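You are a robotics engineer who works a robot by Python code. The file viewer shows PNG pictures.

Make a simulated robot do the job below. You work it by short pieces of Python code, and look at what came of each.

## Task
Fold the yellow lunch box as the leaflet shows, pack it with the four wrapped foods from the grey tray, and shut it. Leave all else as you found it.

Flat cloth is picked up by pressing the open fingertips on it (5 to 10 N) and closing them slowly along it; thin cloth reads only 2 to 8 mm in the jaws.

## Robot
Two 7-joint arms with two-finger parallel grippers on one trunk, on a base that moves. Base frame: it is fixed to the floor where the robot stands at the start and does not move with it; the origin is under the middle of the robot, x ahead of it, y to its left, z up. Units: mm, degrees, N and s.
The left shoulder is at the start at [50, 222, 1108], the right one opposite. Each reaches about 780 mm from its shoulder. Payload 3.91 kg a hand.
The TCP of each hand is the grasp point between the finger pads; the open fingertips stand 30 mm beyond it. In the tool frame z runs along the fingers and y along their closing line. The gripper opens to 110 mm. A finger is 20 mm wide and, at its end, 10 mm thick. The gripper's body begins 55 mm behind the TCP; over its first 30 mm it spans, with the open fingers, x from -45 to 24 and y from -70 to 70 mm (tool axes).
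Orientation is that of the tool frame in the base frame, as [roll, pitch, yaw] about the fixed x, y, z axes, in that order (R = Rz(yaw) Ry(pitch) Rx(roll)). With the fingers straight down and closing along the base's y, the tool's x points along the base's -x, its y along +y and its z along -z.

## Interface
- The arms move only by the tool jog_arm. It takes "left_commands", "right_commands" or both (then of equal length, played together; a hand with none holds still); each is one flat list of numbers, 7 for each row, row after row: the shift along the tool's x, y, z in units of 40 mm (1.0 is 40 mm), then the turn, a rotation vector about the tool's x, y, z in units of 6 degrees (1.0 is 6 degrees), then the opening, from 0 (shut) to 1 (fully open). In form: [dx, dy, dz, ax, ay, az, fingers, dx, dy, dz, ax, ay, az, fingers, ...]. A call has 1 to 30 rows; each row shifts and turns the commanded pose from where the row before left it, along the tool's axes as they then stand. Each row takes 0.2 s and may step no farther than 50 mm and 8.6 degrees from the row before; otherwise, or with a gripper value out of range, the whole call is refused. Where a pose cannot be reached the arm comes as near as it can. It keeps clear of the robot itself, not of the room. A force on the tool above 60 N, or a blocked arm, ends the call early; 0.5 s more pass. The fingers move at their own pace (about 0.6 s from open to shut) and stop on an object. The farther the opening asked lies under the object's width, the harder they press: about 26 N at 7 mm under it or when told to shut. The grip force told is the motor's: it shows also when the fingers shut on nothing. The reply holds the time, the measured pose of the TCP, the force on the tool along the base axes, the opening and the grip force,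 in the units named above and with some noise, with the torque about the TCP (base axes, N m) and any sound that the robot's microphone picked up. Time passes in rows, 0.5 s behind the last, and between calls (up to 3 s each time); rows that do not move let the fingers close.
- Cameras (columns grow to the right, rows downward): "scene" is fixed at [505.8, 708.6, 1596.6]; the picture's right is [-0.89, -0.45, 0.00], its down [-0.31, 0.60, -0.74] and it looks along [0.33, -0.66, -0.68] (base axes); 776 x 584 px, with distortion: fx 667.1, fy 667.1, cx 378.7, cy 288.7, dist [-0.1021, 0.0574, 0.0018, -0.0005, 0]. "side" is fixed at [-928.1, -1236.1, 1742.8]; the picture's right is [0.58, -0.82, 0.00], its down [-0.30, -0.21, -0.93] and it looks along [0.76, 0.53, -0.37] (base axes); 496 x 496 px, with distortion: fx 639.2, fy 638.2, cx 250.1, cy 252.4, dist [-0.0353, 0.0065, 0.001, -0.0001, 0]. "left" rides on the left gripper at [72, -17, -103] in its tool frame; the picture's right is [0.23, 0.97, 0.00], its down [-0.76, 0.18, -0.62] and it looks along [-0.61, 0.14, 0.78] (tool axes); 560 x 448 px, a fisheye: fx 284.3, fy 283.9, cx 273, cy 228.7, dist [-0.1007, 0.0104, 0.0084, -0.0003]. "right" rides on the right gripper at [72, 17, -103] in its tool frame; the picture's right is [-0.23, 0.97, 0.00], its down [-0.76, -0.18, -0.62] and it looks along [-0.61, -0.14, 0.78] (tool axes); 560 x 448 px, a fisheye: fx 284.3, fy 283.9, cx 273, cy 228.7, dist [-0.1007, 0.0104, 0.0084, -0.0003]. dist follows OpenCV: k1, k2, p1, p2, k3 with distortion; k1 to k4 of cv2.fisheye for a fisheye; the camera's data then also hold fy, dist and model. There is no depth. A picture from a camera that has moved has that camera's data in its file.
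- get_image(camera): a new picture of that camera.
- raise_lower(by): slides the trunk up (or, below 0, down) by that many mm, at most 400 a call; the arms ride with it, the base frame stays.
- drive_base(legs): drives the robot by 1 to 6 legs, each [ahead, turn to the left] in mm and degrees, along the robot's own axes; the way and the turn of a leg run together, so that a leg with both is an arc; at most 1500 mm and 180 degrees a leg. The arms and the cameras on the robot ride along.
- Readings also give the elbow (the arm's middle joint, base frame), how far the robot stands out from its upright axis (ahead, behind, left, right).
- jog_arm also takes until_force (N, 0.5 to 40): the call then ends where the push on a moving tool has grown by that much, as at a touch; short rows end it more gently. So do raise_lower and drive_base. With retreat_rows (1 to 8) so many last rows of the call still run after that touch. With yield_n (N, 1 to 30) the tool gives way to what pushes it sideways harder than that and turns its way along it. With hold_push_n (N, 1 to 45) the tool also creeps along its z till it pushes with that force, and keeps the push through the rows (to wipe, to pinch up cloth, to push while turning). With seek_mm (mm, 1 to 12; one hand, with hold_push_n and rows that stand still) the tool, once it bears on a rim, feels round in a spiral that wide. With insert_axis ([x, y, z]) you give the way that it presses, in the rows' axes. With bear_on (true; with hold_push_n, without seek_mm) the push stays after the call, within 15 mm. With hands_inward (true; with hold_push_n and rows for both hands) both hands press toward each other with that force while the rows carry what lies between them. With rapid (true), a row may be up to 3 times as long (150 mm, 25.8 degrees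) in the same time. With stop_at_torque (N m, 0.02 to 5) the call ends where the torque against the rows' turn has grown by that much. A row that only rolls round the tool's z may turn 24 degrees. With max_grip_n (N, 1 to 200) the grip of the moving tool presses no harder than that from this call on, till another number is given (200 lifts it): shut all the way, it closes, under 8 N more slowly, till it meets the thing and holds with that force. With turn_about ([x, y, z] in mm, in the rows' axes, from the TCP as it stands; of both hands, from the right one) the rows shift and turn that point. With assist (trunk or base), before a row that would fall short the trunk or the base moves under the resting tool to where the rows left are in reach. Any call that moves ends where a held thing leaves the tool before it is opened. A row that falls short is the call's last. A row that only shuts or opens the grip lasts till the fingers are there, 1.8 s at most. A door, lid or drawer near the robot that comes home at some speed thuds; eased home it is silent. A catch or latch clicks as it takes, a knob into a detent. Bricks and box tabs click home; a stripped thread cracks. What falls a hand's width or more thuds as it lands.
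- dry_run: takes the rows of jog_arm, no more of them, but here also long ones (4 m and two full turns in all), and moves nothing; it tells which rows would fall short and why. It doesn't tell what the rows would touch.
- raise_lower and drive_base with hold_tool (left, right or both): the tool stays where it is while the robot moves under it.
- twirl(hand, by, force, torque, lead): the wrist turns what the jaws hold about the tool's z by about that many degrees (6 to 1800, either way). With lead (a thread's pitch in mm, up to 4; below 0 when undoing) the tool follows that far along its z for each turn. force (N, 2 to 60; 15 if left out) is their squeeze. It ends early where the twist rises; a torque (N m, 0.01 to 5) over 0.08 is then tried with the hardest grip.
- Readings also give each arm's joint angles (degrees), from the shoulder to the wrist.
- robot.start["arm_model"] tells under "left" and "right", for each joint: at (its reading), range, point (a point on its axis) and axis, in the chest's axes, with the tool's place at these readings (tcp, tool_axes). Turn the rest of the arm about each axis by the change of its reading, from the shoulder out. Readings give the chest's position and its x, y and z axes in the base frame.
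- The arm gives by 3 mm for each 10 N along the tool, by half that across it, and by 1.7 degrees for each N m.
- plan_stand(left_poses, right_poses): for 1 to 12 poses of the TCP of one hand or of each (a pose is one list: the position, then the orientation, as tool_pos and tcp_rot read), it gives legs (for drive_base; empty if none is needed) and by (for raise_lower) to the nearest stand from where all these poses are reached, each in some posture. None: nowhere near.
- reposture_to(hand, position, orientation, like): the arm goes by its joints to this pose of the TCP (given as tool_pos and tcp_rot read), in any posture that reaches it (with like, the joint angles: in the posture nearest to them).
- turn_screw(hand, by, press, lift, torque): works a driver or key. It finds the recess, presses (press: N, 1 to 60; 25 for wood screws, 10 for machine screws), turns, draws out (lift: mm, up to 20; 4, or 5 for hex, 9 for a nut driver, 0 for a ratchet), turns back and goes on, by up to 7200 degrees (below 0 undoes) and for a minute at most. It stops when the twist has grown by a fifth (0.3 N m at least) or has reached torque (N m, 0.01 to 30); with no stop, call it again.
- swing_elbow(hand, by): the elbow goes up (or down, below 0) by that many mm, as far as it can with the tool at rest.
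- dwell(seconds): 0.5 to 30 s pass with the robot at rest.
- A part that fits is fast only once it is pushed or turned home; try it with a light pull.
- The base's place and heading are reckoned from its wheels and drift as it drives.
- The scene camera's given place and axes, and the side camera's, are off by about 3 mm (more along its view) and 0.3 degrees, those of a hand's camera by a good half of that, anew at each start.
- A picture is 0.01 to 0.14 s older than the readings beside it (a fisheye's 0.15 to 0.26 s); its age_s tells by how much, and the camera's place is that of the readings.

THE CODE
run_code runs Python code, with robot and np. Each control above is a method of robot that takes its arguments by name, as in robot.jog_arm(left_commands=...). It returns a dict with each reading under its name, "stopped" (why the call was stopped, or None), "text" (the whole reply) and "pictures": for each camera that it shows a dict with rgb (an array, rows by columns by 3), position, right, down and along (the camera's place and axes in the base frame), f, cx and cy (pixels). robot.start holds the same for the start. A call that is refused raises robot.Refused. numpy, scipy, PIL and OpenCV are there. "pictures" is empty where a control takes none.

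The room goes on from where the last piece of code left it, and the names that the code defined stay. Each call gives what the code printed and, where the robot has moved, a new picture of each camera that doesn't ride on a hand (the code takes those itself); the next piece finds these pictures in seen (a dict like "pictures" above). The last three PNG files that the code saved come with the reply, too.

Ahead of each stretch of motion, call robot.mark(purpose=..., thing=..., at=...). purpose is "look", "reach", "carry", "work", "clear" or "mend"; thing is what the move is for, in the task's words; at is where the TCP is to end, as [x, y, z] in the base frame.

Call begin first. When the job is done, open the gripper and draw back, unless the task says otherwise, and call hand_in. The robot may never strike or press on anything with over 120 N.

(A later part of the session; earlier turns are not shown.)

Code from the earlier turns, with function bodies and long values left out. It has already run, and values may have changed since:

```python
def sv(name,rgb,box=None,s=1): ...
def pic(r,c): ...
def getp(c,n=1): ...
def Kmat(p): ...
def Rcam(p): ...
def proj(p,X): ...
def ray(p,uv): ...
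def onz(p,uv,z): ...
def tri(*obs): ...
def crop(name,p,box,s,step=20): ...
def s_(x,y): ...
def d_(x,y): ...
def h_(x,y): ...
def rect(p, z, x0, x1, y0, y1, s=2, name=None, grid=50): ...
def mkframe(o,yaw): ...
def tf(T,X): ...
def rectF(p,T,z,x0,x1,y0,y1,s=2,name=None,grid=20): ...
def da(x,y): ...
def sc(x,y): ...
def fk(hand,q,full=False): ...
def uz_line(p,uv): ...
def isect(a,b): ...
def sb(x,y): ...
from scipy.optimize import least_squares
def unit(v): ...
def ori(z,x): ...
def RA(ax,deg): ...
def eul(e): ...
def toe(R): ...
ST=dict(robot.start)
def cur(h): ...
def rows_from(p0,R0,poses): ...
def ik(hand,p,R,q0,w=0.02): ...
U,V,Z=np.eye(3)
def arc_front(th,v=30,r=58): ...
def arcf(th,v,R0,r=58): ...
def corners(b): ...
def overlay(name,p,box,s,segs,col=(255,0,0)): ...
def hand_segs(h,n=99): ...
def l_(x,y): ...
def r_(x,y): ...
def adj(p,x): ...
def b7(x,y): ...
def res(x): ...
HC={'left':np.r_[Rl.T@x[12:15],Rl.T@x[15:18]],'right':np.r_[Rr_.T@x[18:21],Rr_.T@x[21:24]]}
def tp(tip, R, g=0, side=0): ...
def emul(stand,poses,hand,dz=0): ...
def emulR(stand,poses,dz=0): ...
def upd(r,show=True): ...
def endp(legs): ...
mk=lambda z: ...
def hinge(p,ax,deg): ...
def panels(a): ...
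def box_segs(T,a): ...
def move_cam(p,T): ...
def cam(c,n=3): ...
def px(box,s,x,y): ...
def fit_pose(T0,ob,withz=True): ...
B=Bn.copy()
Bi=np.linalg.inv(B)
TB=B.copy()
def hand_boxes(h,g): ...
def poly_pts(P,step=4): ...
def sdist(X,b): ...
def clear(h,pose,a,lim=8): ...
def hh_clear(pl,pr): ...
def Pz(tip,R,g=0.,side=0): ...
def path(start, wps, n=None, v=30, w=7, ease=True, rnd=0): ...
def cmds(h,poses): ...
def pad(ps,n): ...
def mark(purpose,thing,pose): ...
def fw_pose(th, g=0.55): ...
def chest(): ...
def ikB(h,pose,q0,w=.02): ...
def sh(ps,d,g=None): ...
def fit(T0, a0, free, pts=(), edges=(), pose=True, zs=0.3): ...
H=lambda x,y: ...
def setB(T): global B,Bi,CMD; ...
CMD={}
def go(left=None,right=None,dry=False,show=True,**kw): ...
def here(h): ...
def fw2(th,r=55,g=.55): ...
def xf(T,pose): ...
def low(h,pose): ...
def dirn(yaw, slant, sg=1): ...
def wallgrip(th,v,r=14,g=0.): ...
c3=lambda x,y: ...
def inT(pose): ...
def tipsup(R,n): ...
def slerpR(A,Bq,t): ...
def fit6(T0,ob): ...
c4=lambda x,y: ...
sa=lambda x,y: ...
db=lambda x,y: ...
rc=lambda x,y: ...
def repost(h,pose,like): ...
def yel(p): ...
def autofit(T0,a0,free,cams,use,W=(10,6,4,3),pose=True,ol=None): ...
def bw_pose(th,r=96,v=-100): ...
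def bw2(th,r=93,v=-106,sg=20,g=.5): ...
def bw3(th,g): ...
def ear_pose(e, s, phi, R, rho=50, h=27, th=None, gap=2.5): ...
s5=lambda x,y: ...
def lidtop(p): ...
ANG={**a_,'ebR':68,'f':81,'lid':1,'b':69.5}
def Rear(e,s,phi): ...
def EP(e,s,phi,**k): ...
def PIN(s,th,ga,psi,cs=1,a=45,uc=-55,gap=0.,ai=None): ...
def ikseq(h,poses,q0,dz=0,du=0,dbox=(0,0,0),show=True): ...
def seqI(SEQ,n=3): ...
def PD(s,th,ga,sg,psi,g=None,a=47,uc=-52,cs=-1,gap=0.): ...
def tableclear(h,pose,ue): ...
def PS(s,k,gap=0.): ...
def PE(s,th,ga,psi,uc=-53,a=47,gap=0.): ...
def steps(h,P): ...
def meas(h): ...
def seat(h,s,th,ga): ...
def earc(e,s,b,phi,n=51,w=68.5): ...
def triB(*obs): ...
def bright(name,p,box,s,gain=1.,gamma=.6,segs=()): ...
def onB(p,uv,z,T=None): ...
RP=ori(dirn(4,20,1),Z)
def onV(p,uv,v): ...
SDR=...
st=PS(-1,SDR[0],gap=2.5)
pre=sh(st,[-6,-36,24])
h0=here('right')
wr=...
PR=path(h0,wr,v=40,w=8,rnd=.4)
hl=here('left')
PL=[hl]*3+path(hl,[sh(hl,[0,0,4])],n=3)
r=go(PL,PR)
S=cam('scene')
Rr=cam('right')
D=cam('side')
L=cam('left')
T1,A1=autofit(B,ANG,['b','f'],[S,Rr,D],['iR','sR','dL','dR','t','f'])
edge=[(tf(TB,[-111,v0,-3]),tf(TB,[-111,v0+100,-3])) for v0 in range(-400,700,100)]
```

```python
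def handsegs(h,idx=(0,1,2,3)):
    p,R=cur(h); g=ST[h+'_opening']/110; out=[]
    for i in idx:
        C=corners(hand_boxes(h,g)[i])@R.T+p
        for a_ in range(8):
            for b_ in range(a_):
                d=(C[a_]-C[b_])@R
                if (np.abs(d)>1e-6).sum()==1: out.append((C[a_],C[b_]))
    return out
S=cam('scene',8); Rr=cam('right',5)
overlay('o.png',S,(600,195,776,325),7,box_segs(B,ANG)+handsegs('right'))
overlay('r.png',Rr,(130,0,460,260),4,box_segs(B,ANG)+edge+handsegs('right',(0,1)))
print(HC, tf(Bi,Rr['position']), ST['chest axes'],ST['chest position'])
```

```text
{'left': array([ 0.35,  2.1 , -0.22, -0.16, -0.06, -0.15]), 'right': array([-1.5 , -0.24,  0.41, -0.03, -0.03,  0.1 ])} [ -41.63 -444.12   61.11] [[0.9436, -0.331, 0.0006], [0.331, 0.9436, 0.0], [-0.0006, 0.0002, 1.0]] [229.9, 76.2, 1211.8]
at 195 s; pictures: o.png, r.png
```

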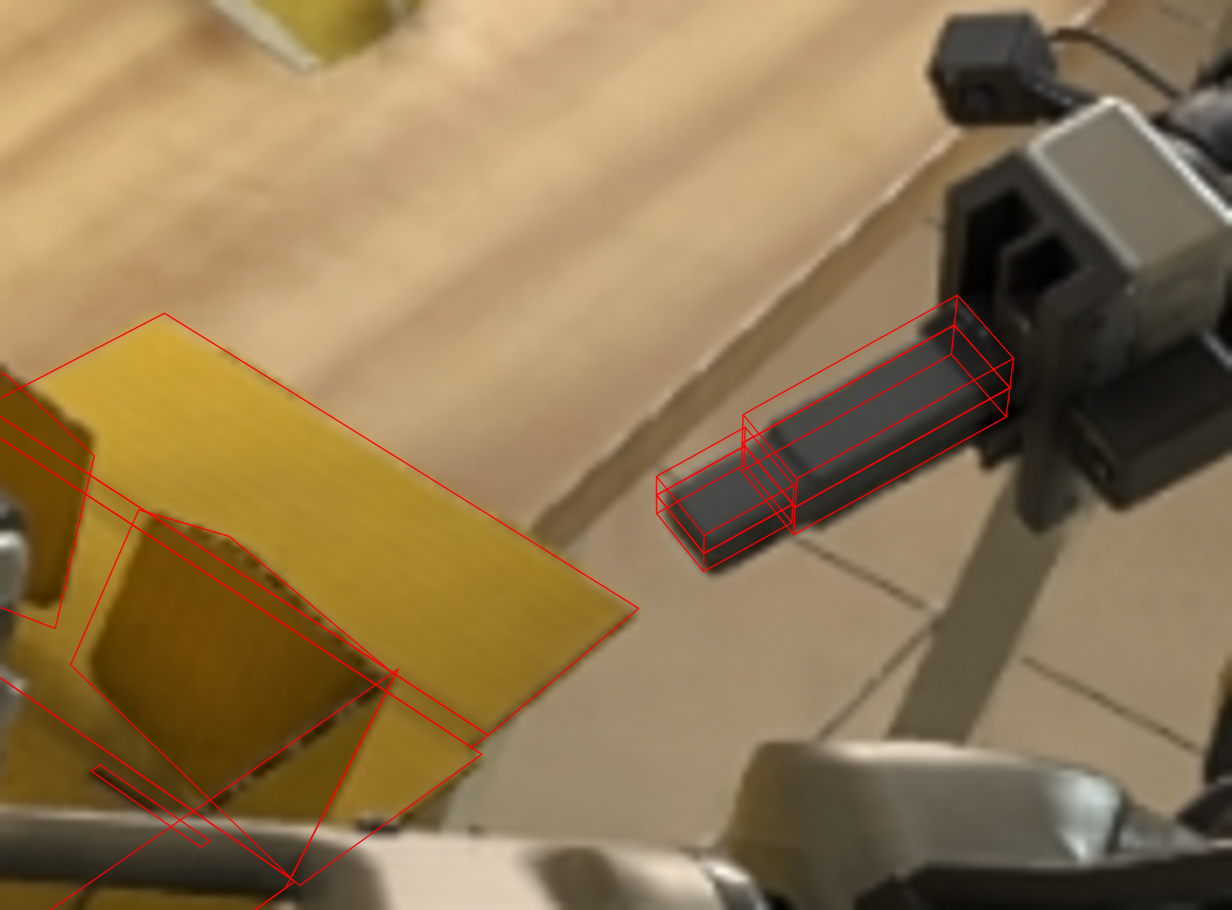

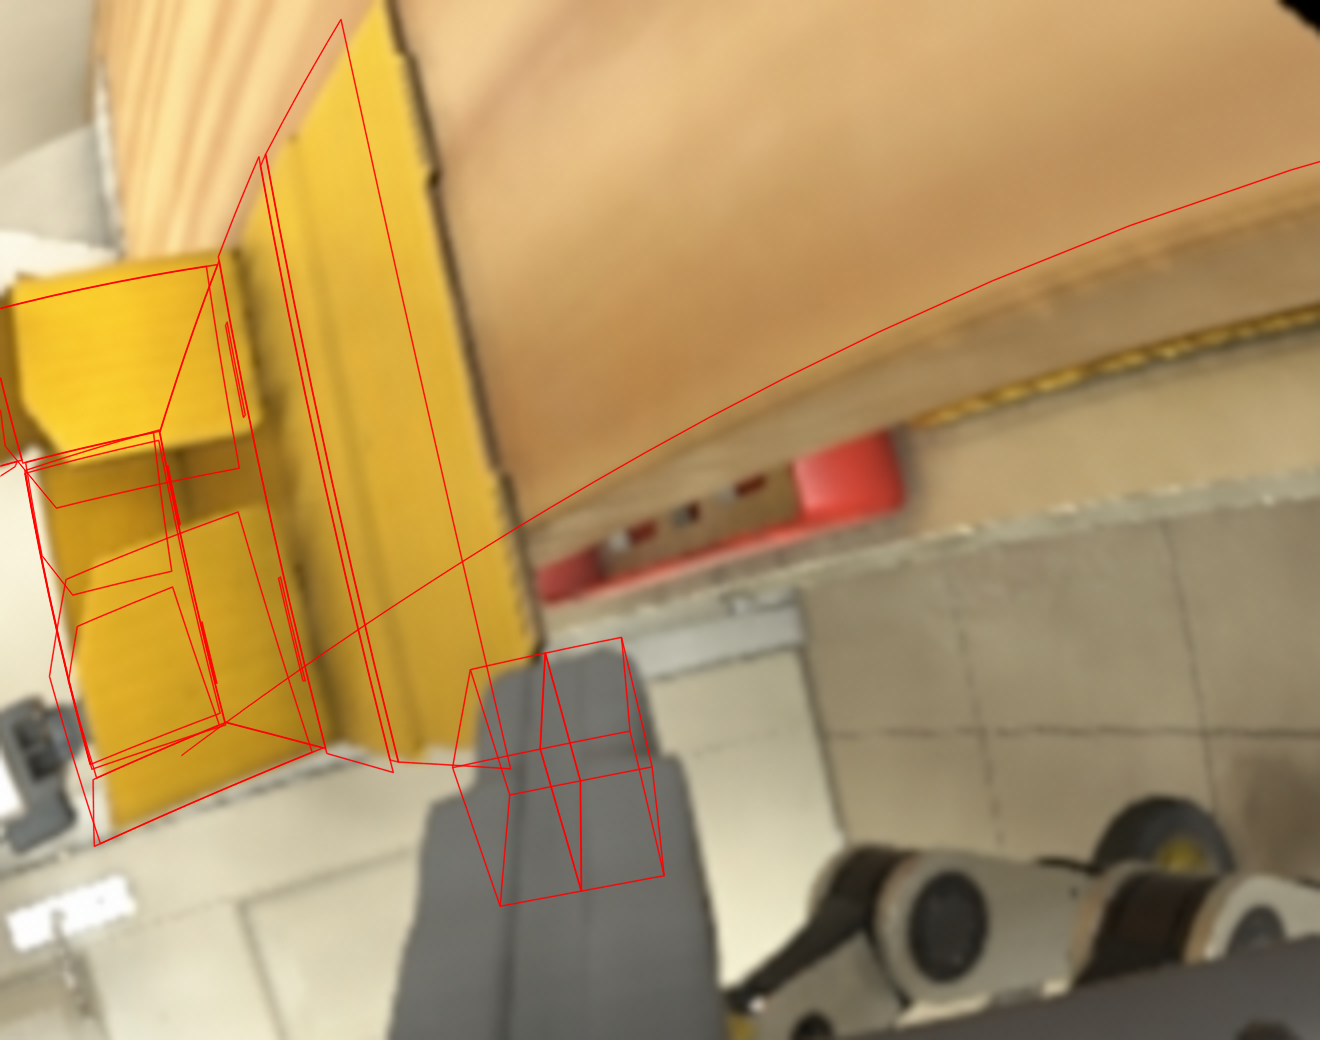

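```python
bq=(130,0)
obs=[([77,-203,0],(297,135)),([79.5,-121.5,2],(235,250)),([58,-277,0],(408,57)),([26,-277,0],(430,170)),([-26,-277,0],(500,472)),([-80,-196,0],(405,757)),([-80,-123.5,0],(335,742)),([84,-121.5,70],(15,280)),([-85.5,-121.5,70],(118,828))]
def f(x): return np.concatenate([proj(Rr,tf(B,np.array(X)+x[:3]+np.cross([0,0,np.radians(x[3])],np.array(X)-[0,-200,0])))[0]-px(bq,4,*q) for X,q in obs])
s=least_squares(f,np.zeros(4),loss='soft_l1'); print(s.x,np.round(s.fun.reshape(-1,2),1))
```

```text
[ 1.88 -3.77 -6.51 -0.93] [[-0.5  0.1]
 [-0.6 -1.8]
 [-1.7 -1.9]
 [ 0.9  5.1]
 [-0.6  0. ]
 [ 3.8 -0.1]
 [ 2.9 -1.3]
 [-0.9  1.4]
 [ 1.1  0.1]]
at 195 s; pictures: none, as the robot has not moved
```

```python
off=np.array([1,-2,-4.5])
st=sh(PS(-1,SDR[0],gap=2.5),off+[0,0,-1])
PR=path(here('right'),[sh(st,[-5,-32,3]),st],v=18,rnd=.3)
ks=seqI(SDR[:4],2)[1:]
lift=[sh(PS(-1,k),off*w) for k,w in zip(ks,np.linspace(1,.7,len(ks)))]
lift[0]=(lift[0][0],lift[0][1],0.)
print([tableclear('right',p,-37) for p in PR+lift[:2]],steps('right',PR+lift))
mark('work','yellow lunch box (right side wall)',lift[-1])
r=go(None,PR+lift)
S=cam('scene'); Rr=cam('right'); L=cam('left')
a=dict(ANG); a.update(sR=36,iR=14)
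T1,A1=autofit(B,a,['sR','iR'],[S],['iR','sR'],pose=False)
overlay('o.png',S,(560,180,776,345),5,box_segs(B,A1)+handsegs('right')); overlay('r.png',Rr,(0,0,560,448),2,box_segs(B,A1))
```

```text
[(15, 'tip+'), (14, 'tip+'), (11, 'tip+'), (9, 'tip+'), (9, 'tip+'), (9, 'tip+'), (9, 'tip+')] [(9, np.float64(0.0)), (16, np.float64(0.0)), (14, np.float64(0.0)), (12, np.float64(0.0)), (6, np.float64(0.0)), (19, np.float64(1.6)), (16, np.float64(1.6)), (15, np.float64(2.1)), (12, np.float64(2.1)), (13, np.float64(2.2)), (13, np.float64(2.2))]
t=197.7 stop=None
 l tip(B)=[-49.7 119.6   8.6] F(B)=[-0.   4.3 10.6] T=[-0.55 -0.17  0.12] open=9.3 gf=19.6 q=[  82   36 -111  121 -118   70   86]
 r tip(B)=[ -54.  -237.9   56.1] F(B)=[ 0.5 -1.4 -3. ] T=[-0.07  0.05  0.05] open=36.9 gf=0.0 q=[ -8  90 -48 110  12  42 -64]
  > right joints allow a turn about the tool's z of: [230.0, -110.0]
   right meas-cmd [-0.5 -3.2  1.9] [-0.2  0.2  0.3]
n 52 med 0.74 dpose [0. 0. 0.] {'sR': 28.2, 'iR': 37.9}
at 198 s; pictures: scene, side, o.png, r.png
```

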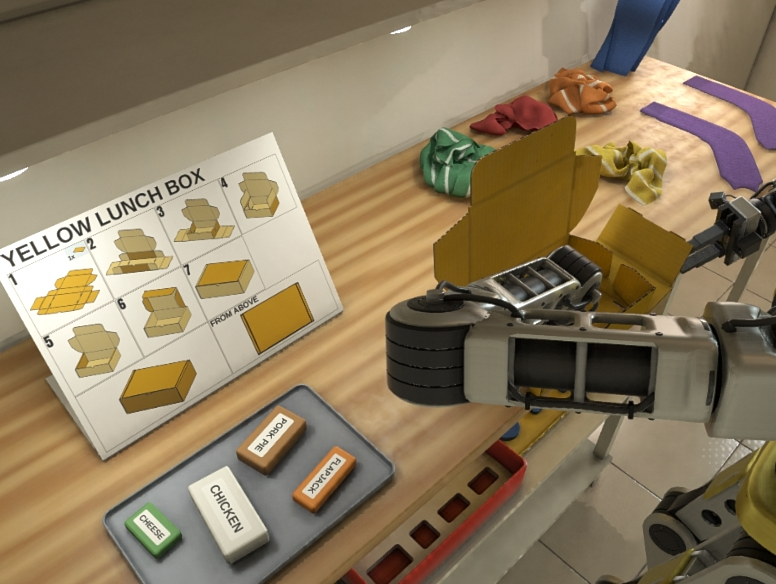

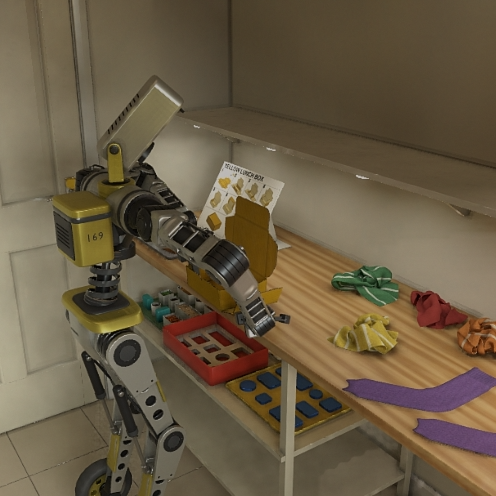

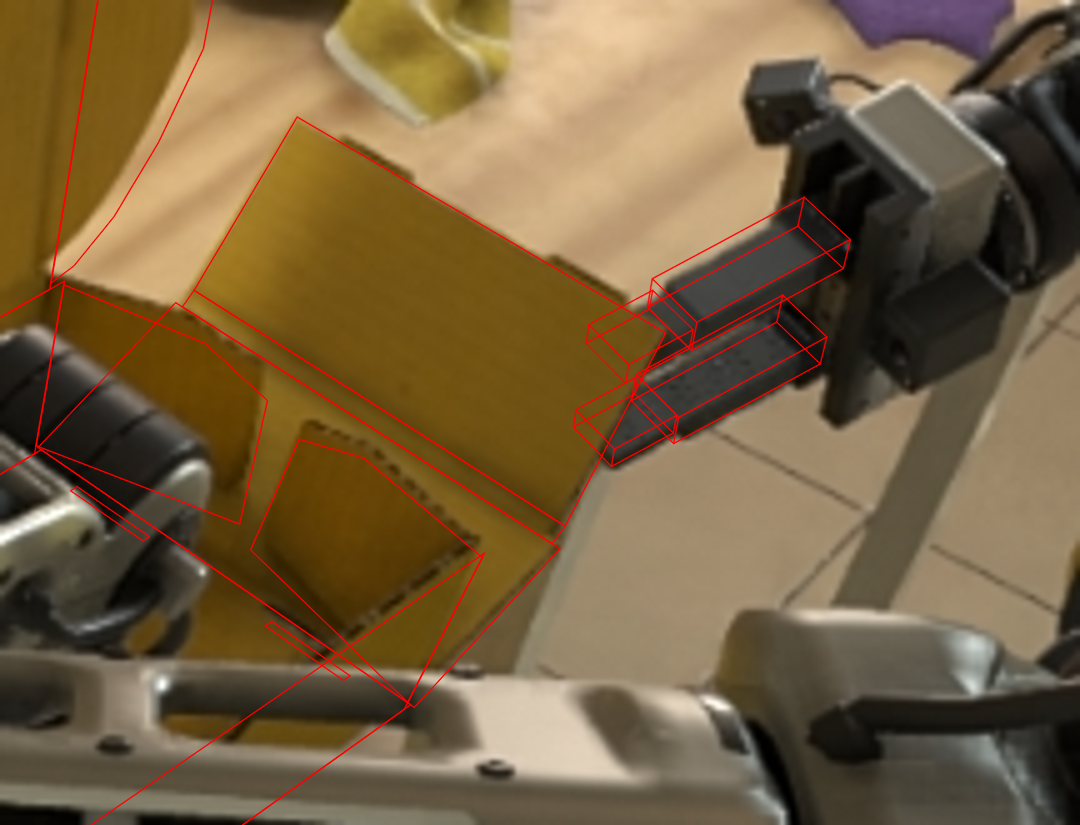

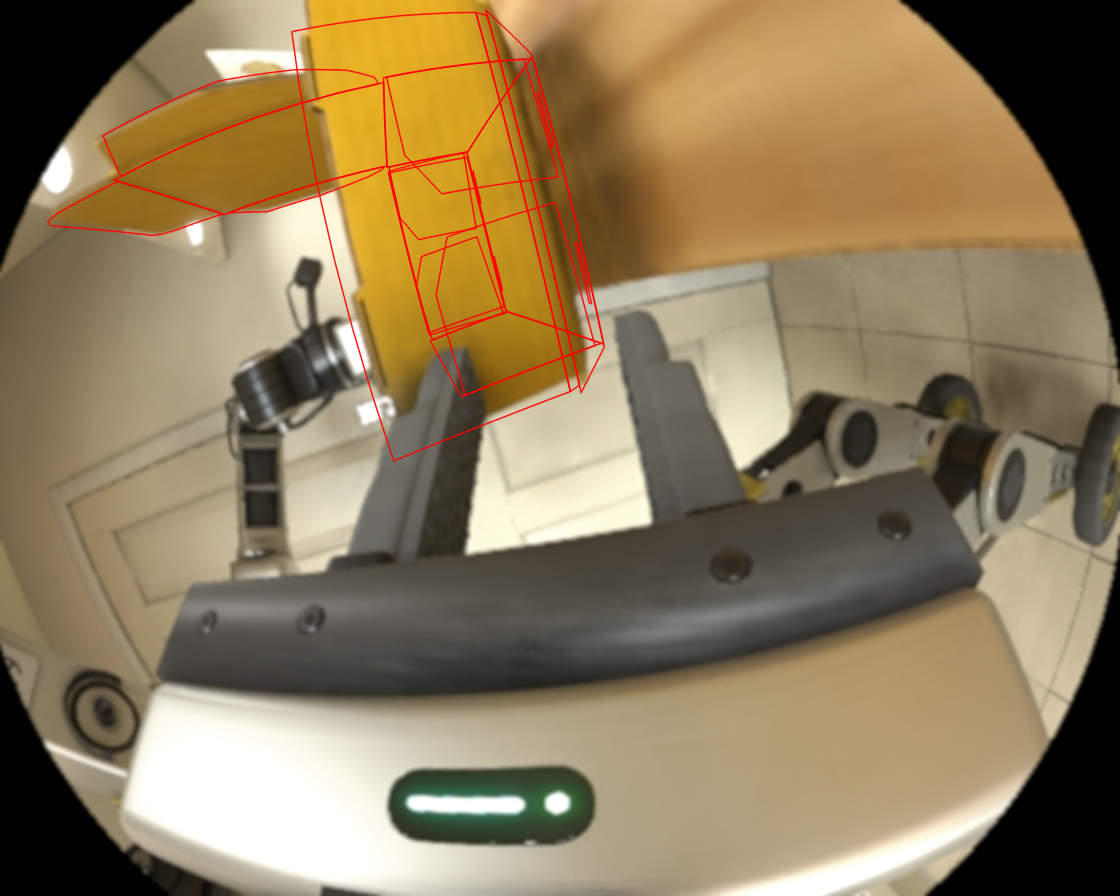

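```python
bs=(560,180)
def fitR(T0,a0,free,pts,wt=(.1,.1,.1,.3)):
    def unp(x):
        a=dict(a0); a.update({k:x[4+i] for i,k in enumerate(free)})
        return T0@mkframe([x[0],x[1],0],x[2])@hinge([0,125,-3],-U,x[3]),a
    def f(x):
        T,a=unp(x); Pn=panels(a); o=list(x[:4]*wt)
        for p,k,i,uv in pts:
            X=np.array(i,float) if k is None else (Pn[k][i] if isinstance(i,int) else i(Pn[k])); o+=list(proj(p,tf(T,X))[0]-uv)
        return np.array(o)
    s=least_squares(f,np.r_[np.zeros(4),[a0[k] for k in free]],loss='soft_l1'); T,a=unp(s.x)
    print('dx,dy,yaw,roll',s.x[:4],{k:round(float(a[k]),1) for k in free},np.round(s.fun[4:],1)); return T,a
tab=lambda u:(lambda P:P[2]+(P[3]-P[2])*(u+73)/146+3.5*unit((P[2]+P[3])/2-(P[0]+P[1])/2))
print(panels(ANG)['iR'],panels(ANG)['sR'],panels(ANG)['f'],panels(ANG)['b'])
tabu=lambda u:(lambda P:(P[2]+P[3])/2+[u,0,0]+3.5*unit((P[2]+P[3])/2-(P[0]+P[1])/2))
pts=[(S,'iR',2,px(bs,5,297,120)),(S,'iR',3,px(bs,5,665,332)),(S,'sR',3,px(bs,5,556,545)),(S,'f',3,px(bs,5,478,540)),(S,'b',3,px(bs,5,52,274)),(Rr,'iR',tabu(-26),H(358,294)),(Rr,'iR',tabu(26),H(312,106)),(Rr,'sR',3,H(580,372))]
T1,A1=fitR(B,dict(ANG,sR=30,iR=25),['sR','iR'],pts)
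overlay('o.png',S,(420,110,776,345),3,box_segs(T1,A1)); overlay('r.png',Rr,(0,0,560,448),2,box_segs(T1,A1)); overlay('l.png',L,(0,0,560,448),2,box_segs(T1,A1))
```

```text
[[ -77.  -203.     0. ]
 [  77.  -203.     0. ]
 [  73.  -273.5    0. ]
 [ -73.  -273.5    0. ]] [[ -80.  -123.5    0. ]
 [  80.  -123.5    0. ]
 [  80.  -196.     0. ]
 [ -80.  -196.     0. ]] [[ -78.5  -120.      0.  ]
 [ -78.5   120.      0.  ]
 [ -84.91  120.     73.22]
 [ -84.91 -120.     73.22]] [[  78.5  -120.      0.  ]
 [  78.5   120.      0.  ]
 [  83.59  120.     72.82]
 [  83.59 -120.     72.82]]
dx,dy,yaw,roll [ 3.79 -0.66  0.55  0.01] {'sR': 27.6, 'iR': 26.5} [ 0.8 -0.9  0.3 -1.1 -1.7 -1.3 -0.9  0.4  0.1 -0.1 -0.6 -4.6  3.3  2.3  0.4  3.2]
at 198 s; pictures: o.png, r.png, l.png
```

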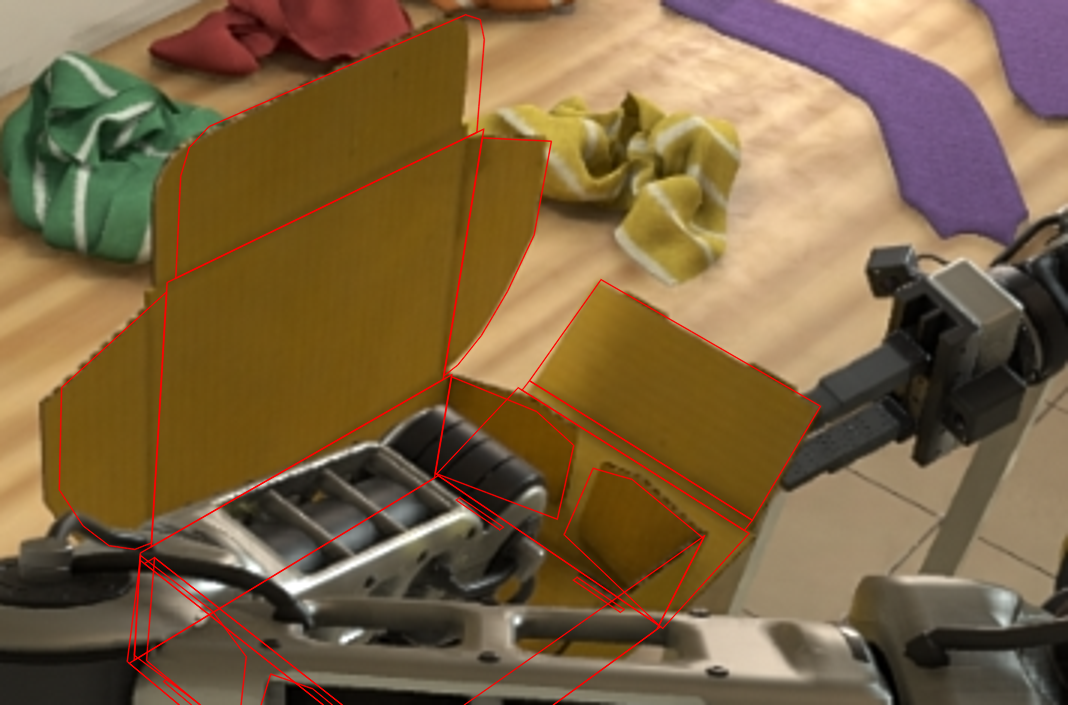

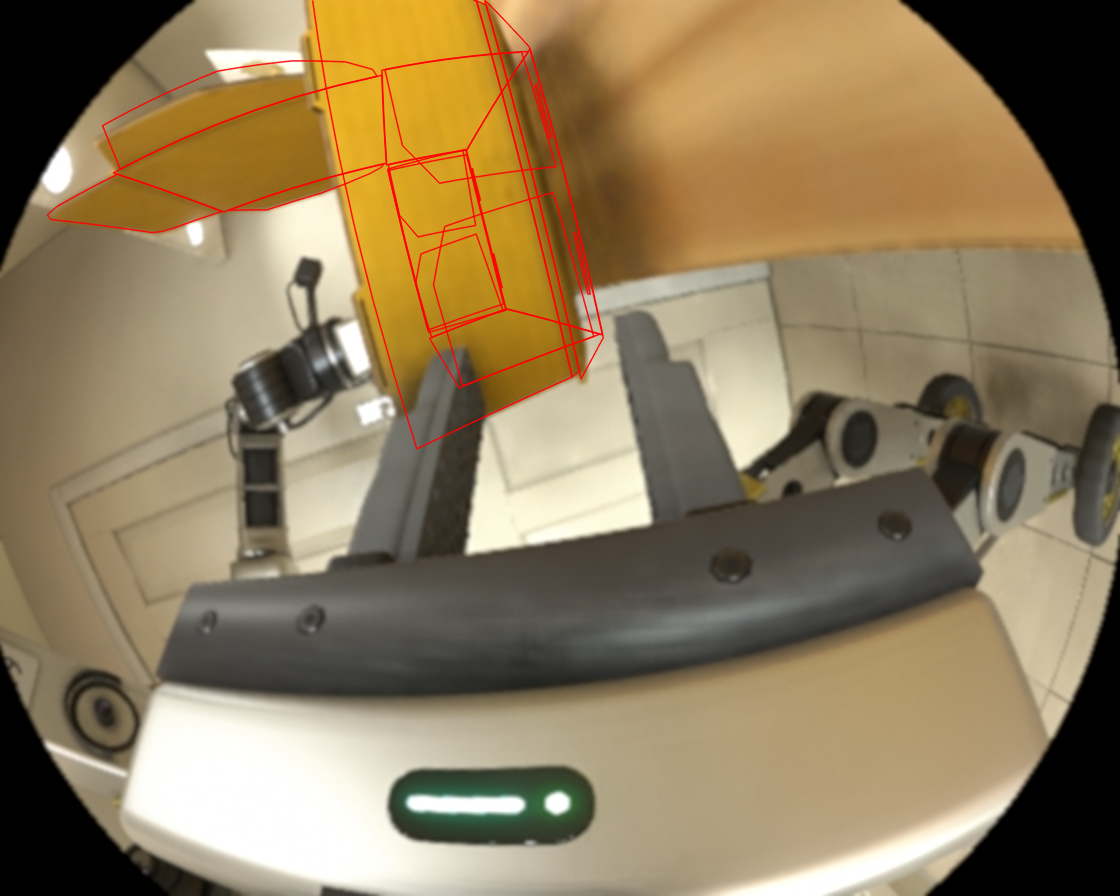

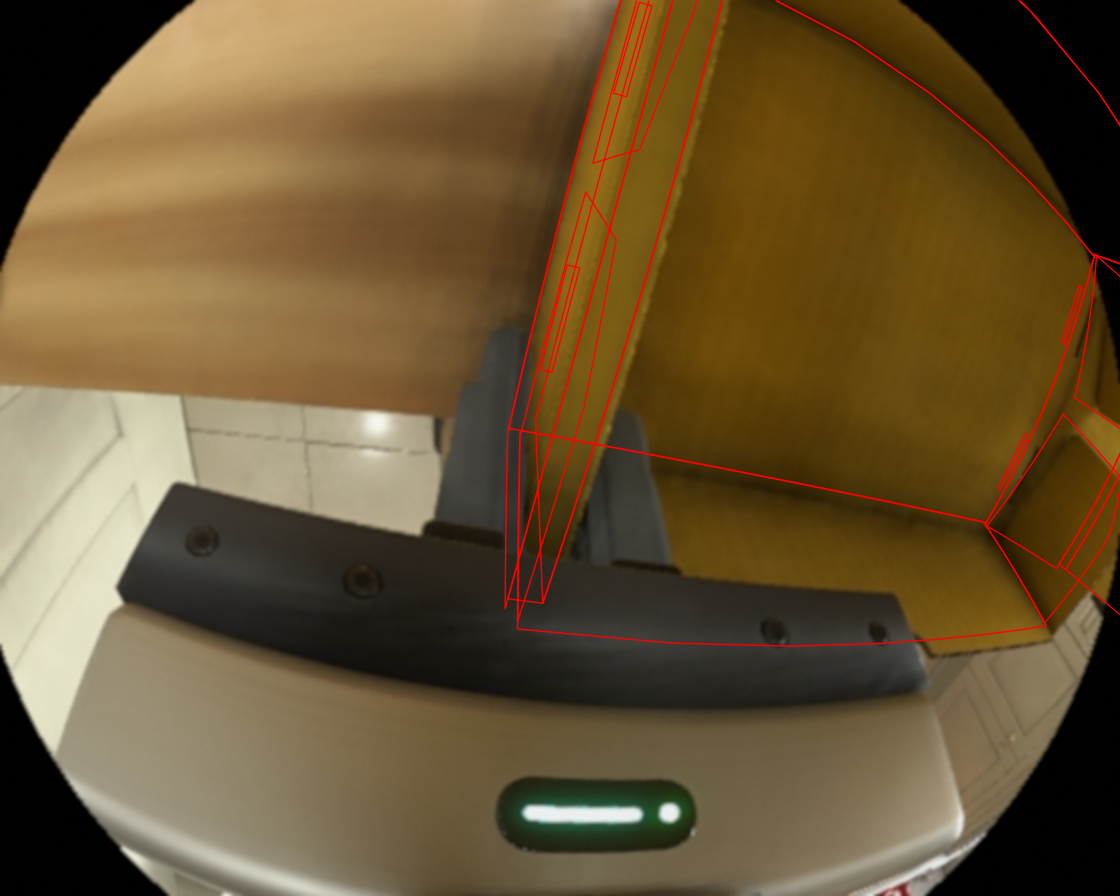

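```python
ANG.update(b=83,f=83)
ks=seqI(SDR[3:],2)[1:]
PR=[PS(-1,k) for k in ks]+[PE(-1,88.5,42,10,a=41),PE(-1,89.5,54,9,a=41)]
PR=[sh(p,np.array([.7,-1.4,-3.2])*(1-w)+np.array([0,0,-2.5])*w) for p,w in zip(PR,np.linspace(.15,1,len(PR)))]
print(steps('right',PR),[round(p[2]*110) for p in PR]); go(None,PR,dry=True)
mark('work','yellow lunch box (right side wall)',PR[-1])
r=go(None,PR)
S=cam('scene'); Rr=cam('right'); L=cam('left'); D=cam('side')
a=dict(ANG); a.update(sR=90,iR=50,ebR=92,efR=92)
overlay('o.png',S,(540,160,756,345),5,box_segs(B,a)+handsegs('right')); overlay('r.png',Rr,(0,0,560,448),2,box_segs(B,a)); overlay('l.png',L,(280,60,560,400),3,box_segs(B,a))
```

```text
[(16, np.float64(2.2)), (18, np.float64(2.2)), (20, np.float64(1.4)), (21, np.float64(1.4)), (21, np.float64(0.7)), (20, np.float64(0.7)), (8, np.float64(7.6)), (6, np.float64(7.1))] [49, 60, 69, 78, 82, 87, 85, 81]
8 rows: every row is in reach
t=199.5 stop=stopped in row 7 (right hand): the force on the tool passed its limit at 63 N (the readings are from after the stop); the commanded pose is now the measured one
 l tip(B)=[-50.2 133.3   8.8] F(B)=[-1.9  1.8  3.6] T=[-0.21 -0.36 -0.12] open=9.2 gf=19.7 q=[  82   38 -112  121 -118   71   85]
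 r tip(B)=[ -47.4 -153.1   76.4] F(B)=[ 0.5 -1.3  1.2] T=[-0.04 -0.03 -0.05] open=87.1 gf=0.1 q=[  3  81 -49 118  -8  31 -42]
  > right joints allow a turn about the tool's z of: [230.0, -180.0]
  > stops so far: 1, the hardest at 63 N
  > stopped in row 7 (right hand): the force on the tool passed its limit at 63 N (the readings are from after the stop); the commanded pose is now the measured one
   right meas-cmd [0. 0. 0.] [0. 0. 0.]
at 200 s; hardest force stop 63 N; pictures: scene, side, o.png, r.png, l.png
```

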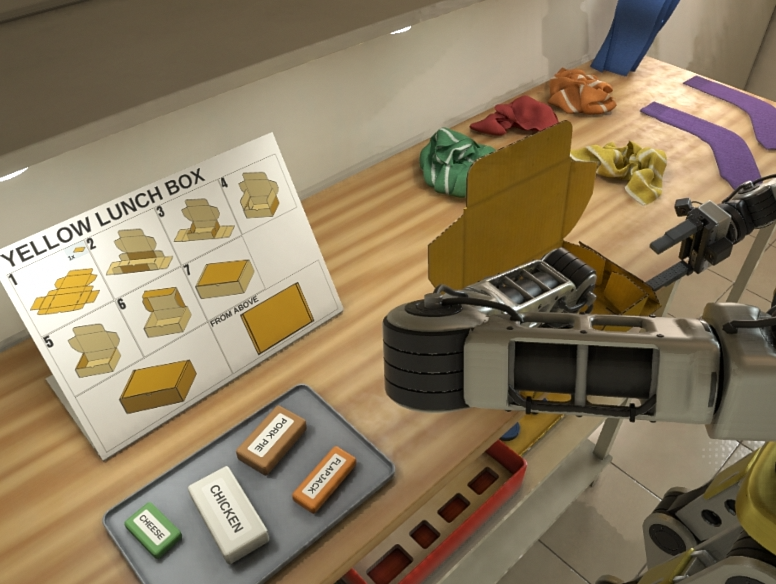

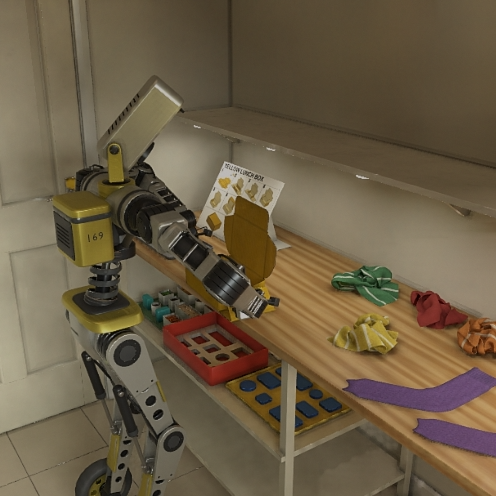

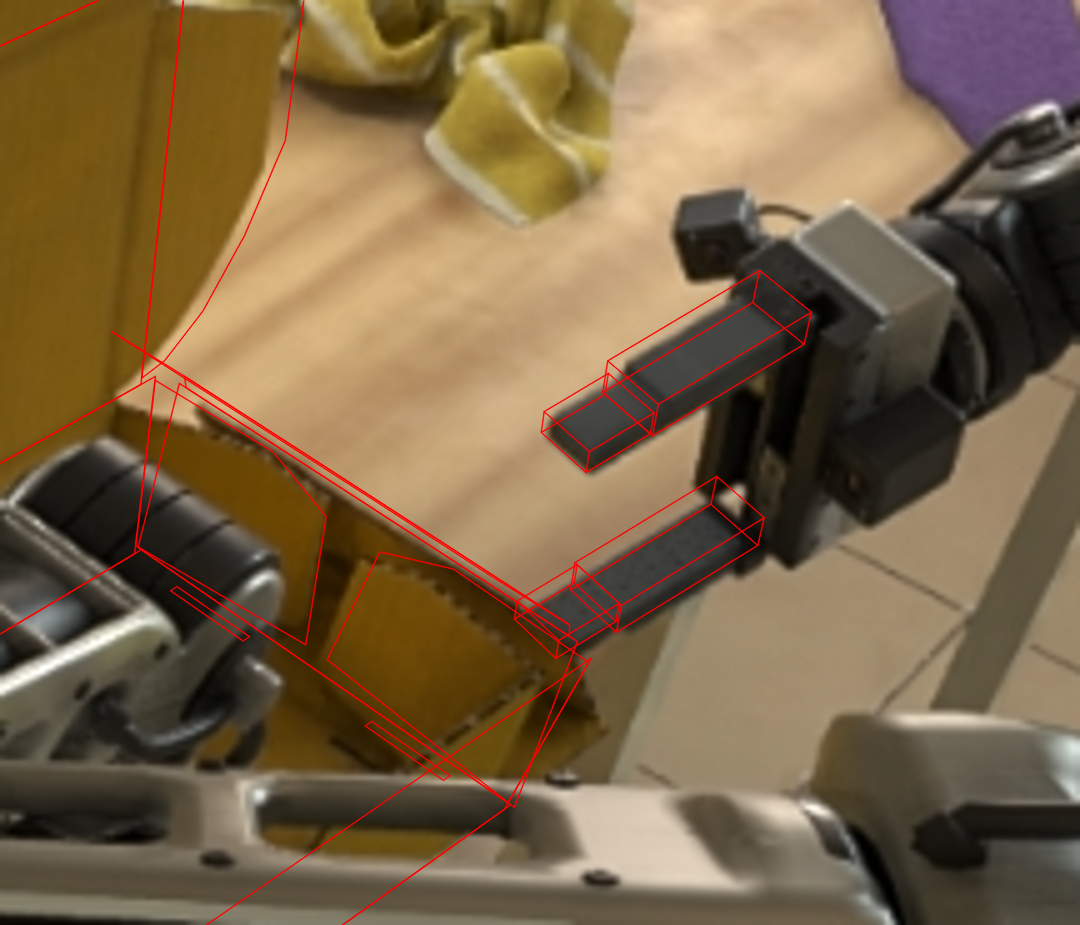

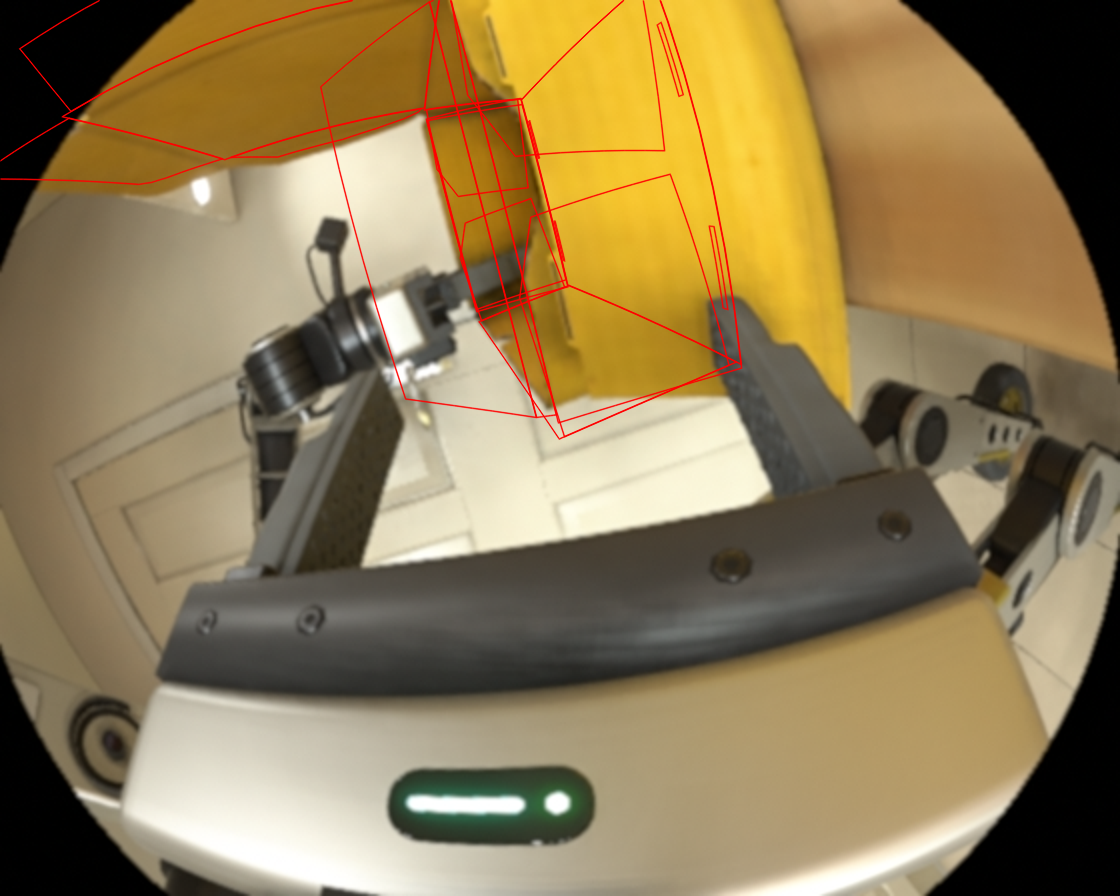

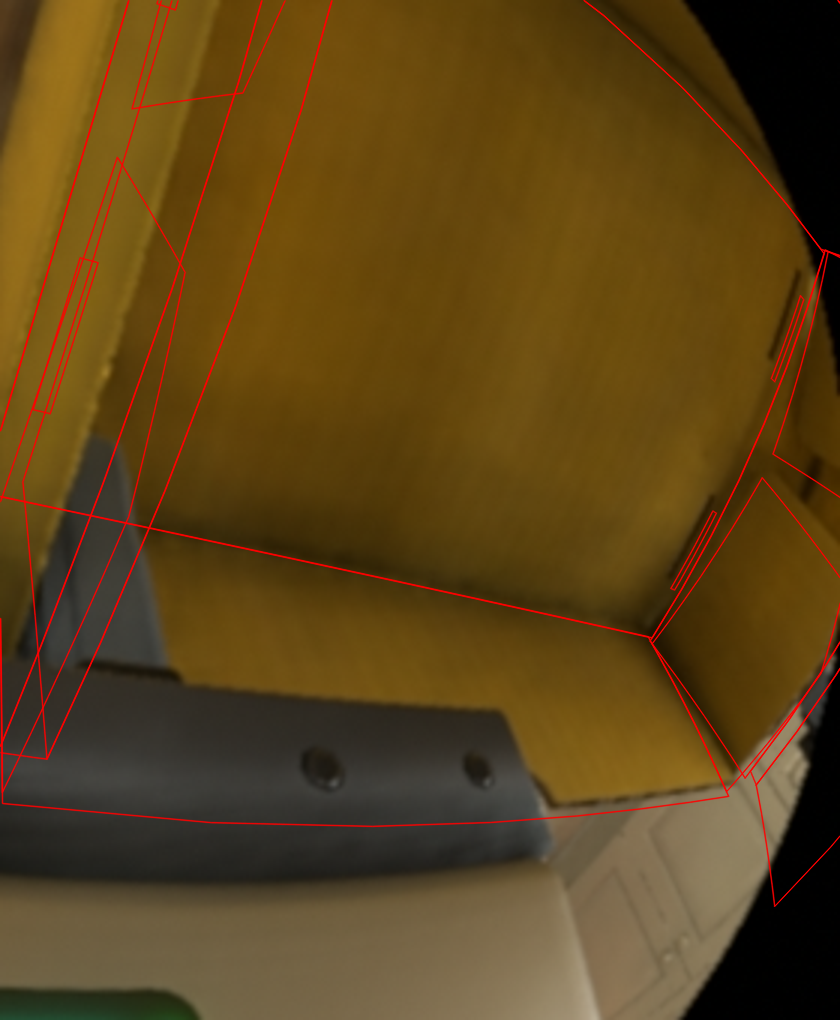

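```python
CMD['left']=cur('left')
S=cam('scene',8); Rr=cam('right',5); L=cam('left',5); D=cam('side',8)
bright('o.png',S,(550,215,690,335),8,1.4,.8); crop('c.png',S,(550,215,690,335),8)
bright('r.png',Rr,(190,0,450,240),4,1.1,.9)
bright('d.png',D,(175,240,305,340),8,1.4,.8)
```

```text
at 200 s; pictures: c.png, r.png, d.png
```

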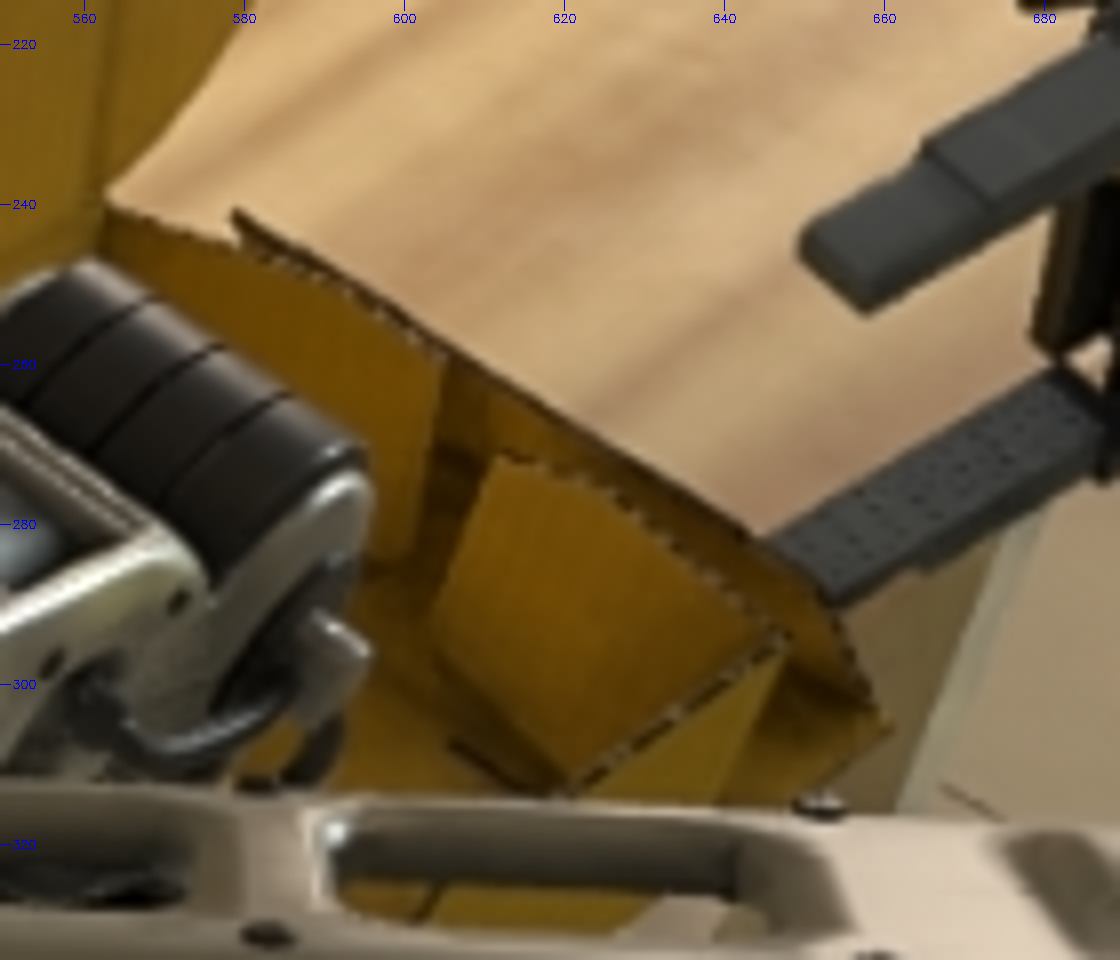

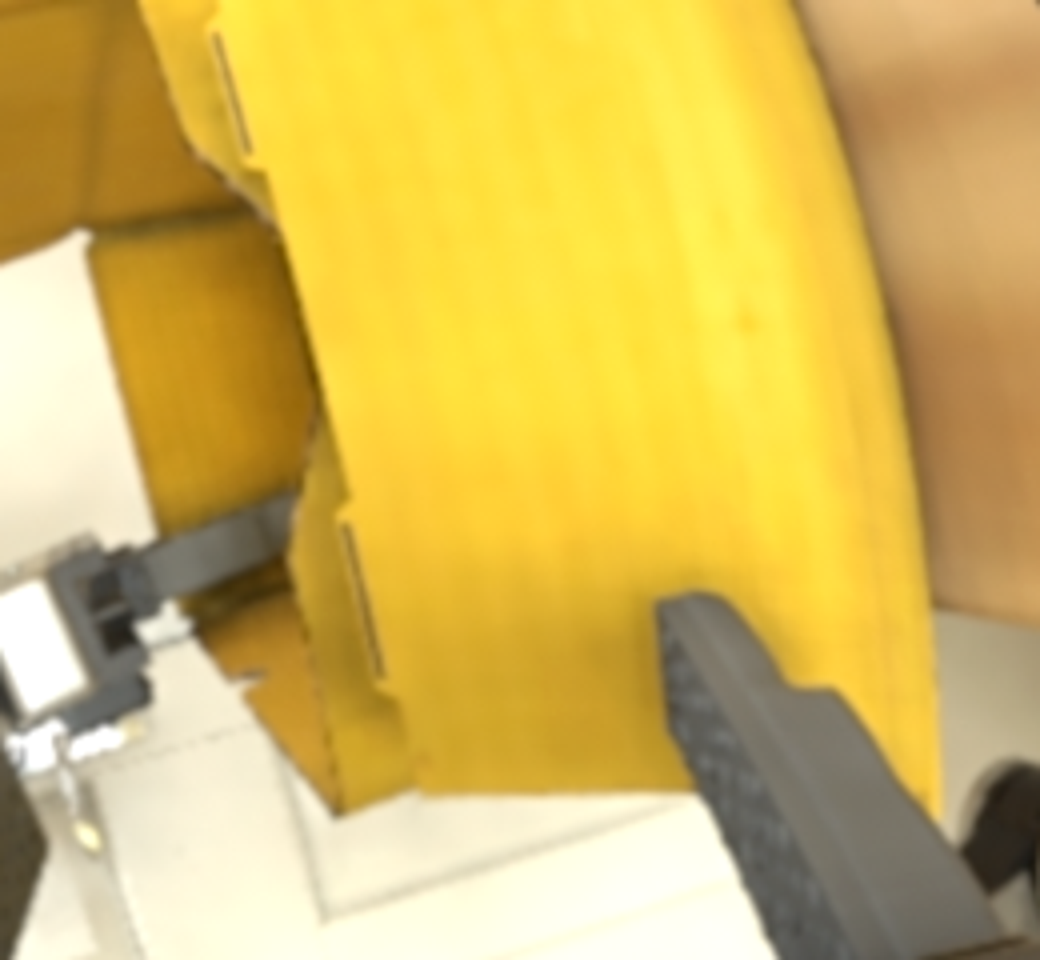

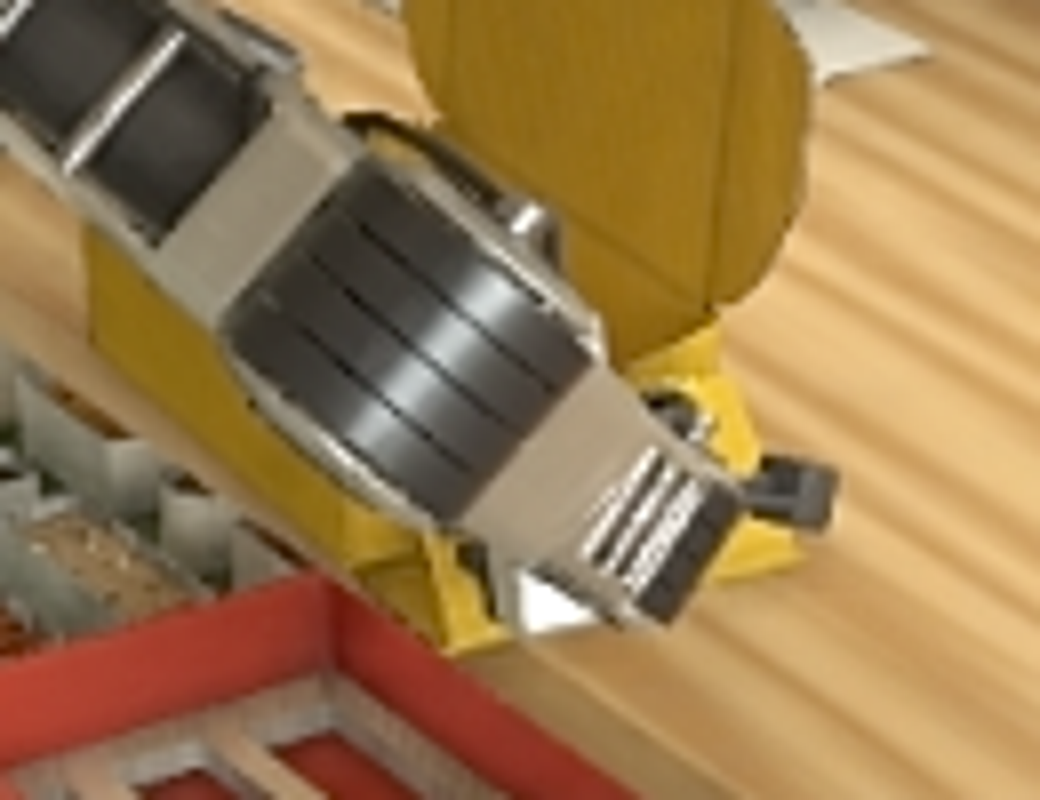

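```python
bs=(550,215); bq=(190,0)
pts=[(S,'iR',2,px(bs,8,238,212)),(S,'iR',3,px(bs,8,835,610)),(S,'sR',3,px(bs,8,890,732)),(S,'f',3,px(bs,8,785,642)),(S,'b',3,px(bs,8,105,205)),(S,None,[-26,-117,0],px(bs,8,452,742)),
 (S,'efR',2,px(bs,8,497,458)),(S,'efR',1,px(bs,8,432,640)),(S,'ebR',2,px(bs,8,443,357)),(S,'ebR',1,px(bs,8,412,548)),
 (Rr,'iR',3,px(bq,4,425,795)),(Rr,'iR',tabu(-26),px(bq,4,342,510)),(Rr,'iR',tabu(26),px(bq,4,247,165)),(Rr,'f',3,px(bq,4,337,815)),
 (L,'slot1R',None,px((280,60),3,785,315)),(L,'slot-1R',None,px((280,60),3,690,538))]
T1,A1=fitR(B@mkframe([0,13,0],0),dict(ANG,sR=5,iR=115,efR=85,ebR=78),['sR','iR','f','b','efR','ebR'],pts,wt=np.array([.1,.1,.1,3]))
overlay('o.png',S,(550,215,690,335),8,box_segs(T1,A1)); overlay('r.png',Rr,(0,0,560,448),2,box_segs(T1,A1)); overlay('l.png',L,(0,0,560,448),2,box_segs(T1,A1))
print(np.round(panels(A1)['ebR'],1),np.round(panels(A1)['efR'],1))
```

```text
Traceback (most recent call last):
  File "code120", line 7, in <module>
    T1,A1=fitR(B@mkframe([0,13,0],0),dict(ANG,sR=5,iR=115,efR=85,ebR=78),['sR','iR','f','b','efR','ebR'],pts,wt=np.array([.1,.1,.1,3]))
          ~~~~^^^^^^^^^^^^^^^^^^^^^^^^^^^^^^^^^^^^^^^^^^^^^^^^^^^^^^^^^^^^^^^^^^^^^^^^^^^^^^^^^^^^^^^^^^^^^^^^^^^^^^^^^^^^^^^^^^^^^^^^^
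  File "code117", line 12, in fitR
    s=least_squares(f,np.r_[np.zeros(4),[a0[k] for k in free]],loss='soft_l1'); T,a=unp(s.x)
  File "code117", line 10, in f
    X=np.array(i,float) if k is None else (Pn[k][i] if isinstance(i,int) else i(Pn[k])); o+=list(proj(p,tf(T,X))[0]-uv)
                                                                              ~^^^^^^^
TypeError: 'NoneType' object is not callable
at 200 s; pictures: none, as the robot has not moved
```

```python
cen=lambda P:P.mean(0)
pts=[(p,k,cen if i is None else i,uv) for p,k,i,uv in pts]
T1,A1=fitR(B@mkframe([0,13,0],0),dict(ANG,sR=5,iR=115,efR=85,ebR=78),['sR','iR','f','b','efR','ebR'],pts,wt=np.array([.1,.1,.1,3]))
overlay('o.png',S,(550,215,690,335),8,box_segs(T1,A1)); overlay('r.png',Rr,(0,0,560,448),2,box_segs(T1,A1)); overlay('l.png',L,(0,0,560,448),2,box_segs(T1,A1))
print(np.round(panels(A1)['ebR'],1),np.round(panels(A1)['efR'],1))
```

```text
dx,dy,yaw,roll [-0.2   4.31  1.16 -0.17] {'sR': 2.6, 'iR': 128.8, 'f': 86.3, 'b': 83.7, 'efR': 80.0, 'ebR': 69.1} [ 0.5 -0.8 -1.3 -4.7  0.5 -2.1  0.6 -1.7 -0.2 -1.4 -0.3  0.7  0.1 -1.  -0.9 -1.2  0.7 -0.4  0.2  1.1  0.6  0.4 -0.6 -0.2  3.   8.2 -1.5  0.  -4.9
 -1.  -4.4 -0.7]
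[[  78.9 -120.     3.5]
 [   9.2 -146.8   11.2]
 [  14.9 -146.8   62.8]
 [  38.7 -138.2   73.3]
 [  86.3 -120.    71.1]] [[ -78.7 -120.     3.5]
 [  -5.  -133.     8.3]
 [  -8.4 -133.    60.2]
 [ -32.8 -128.8   71.6]
 [ -83.2 -120.    71.3]]
at 200 s; pictures: o.png, r.png, l.png
```

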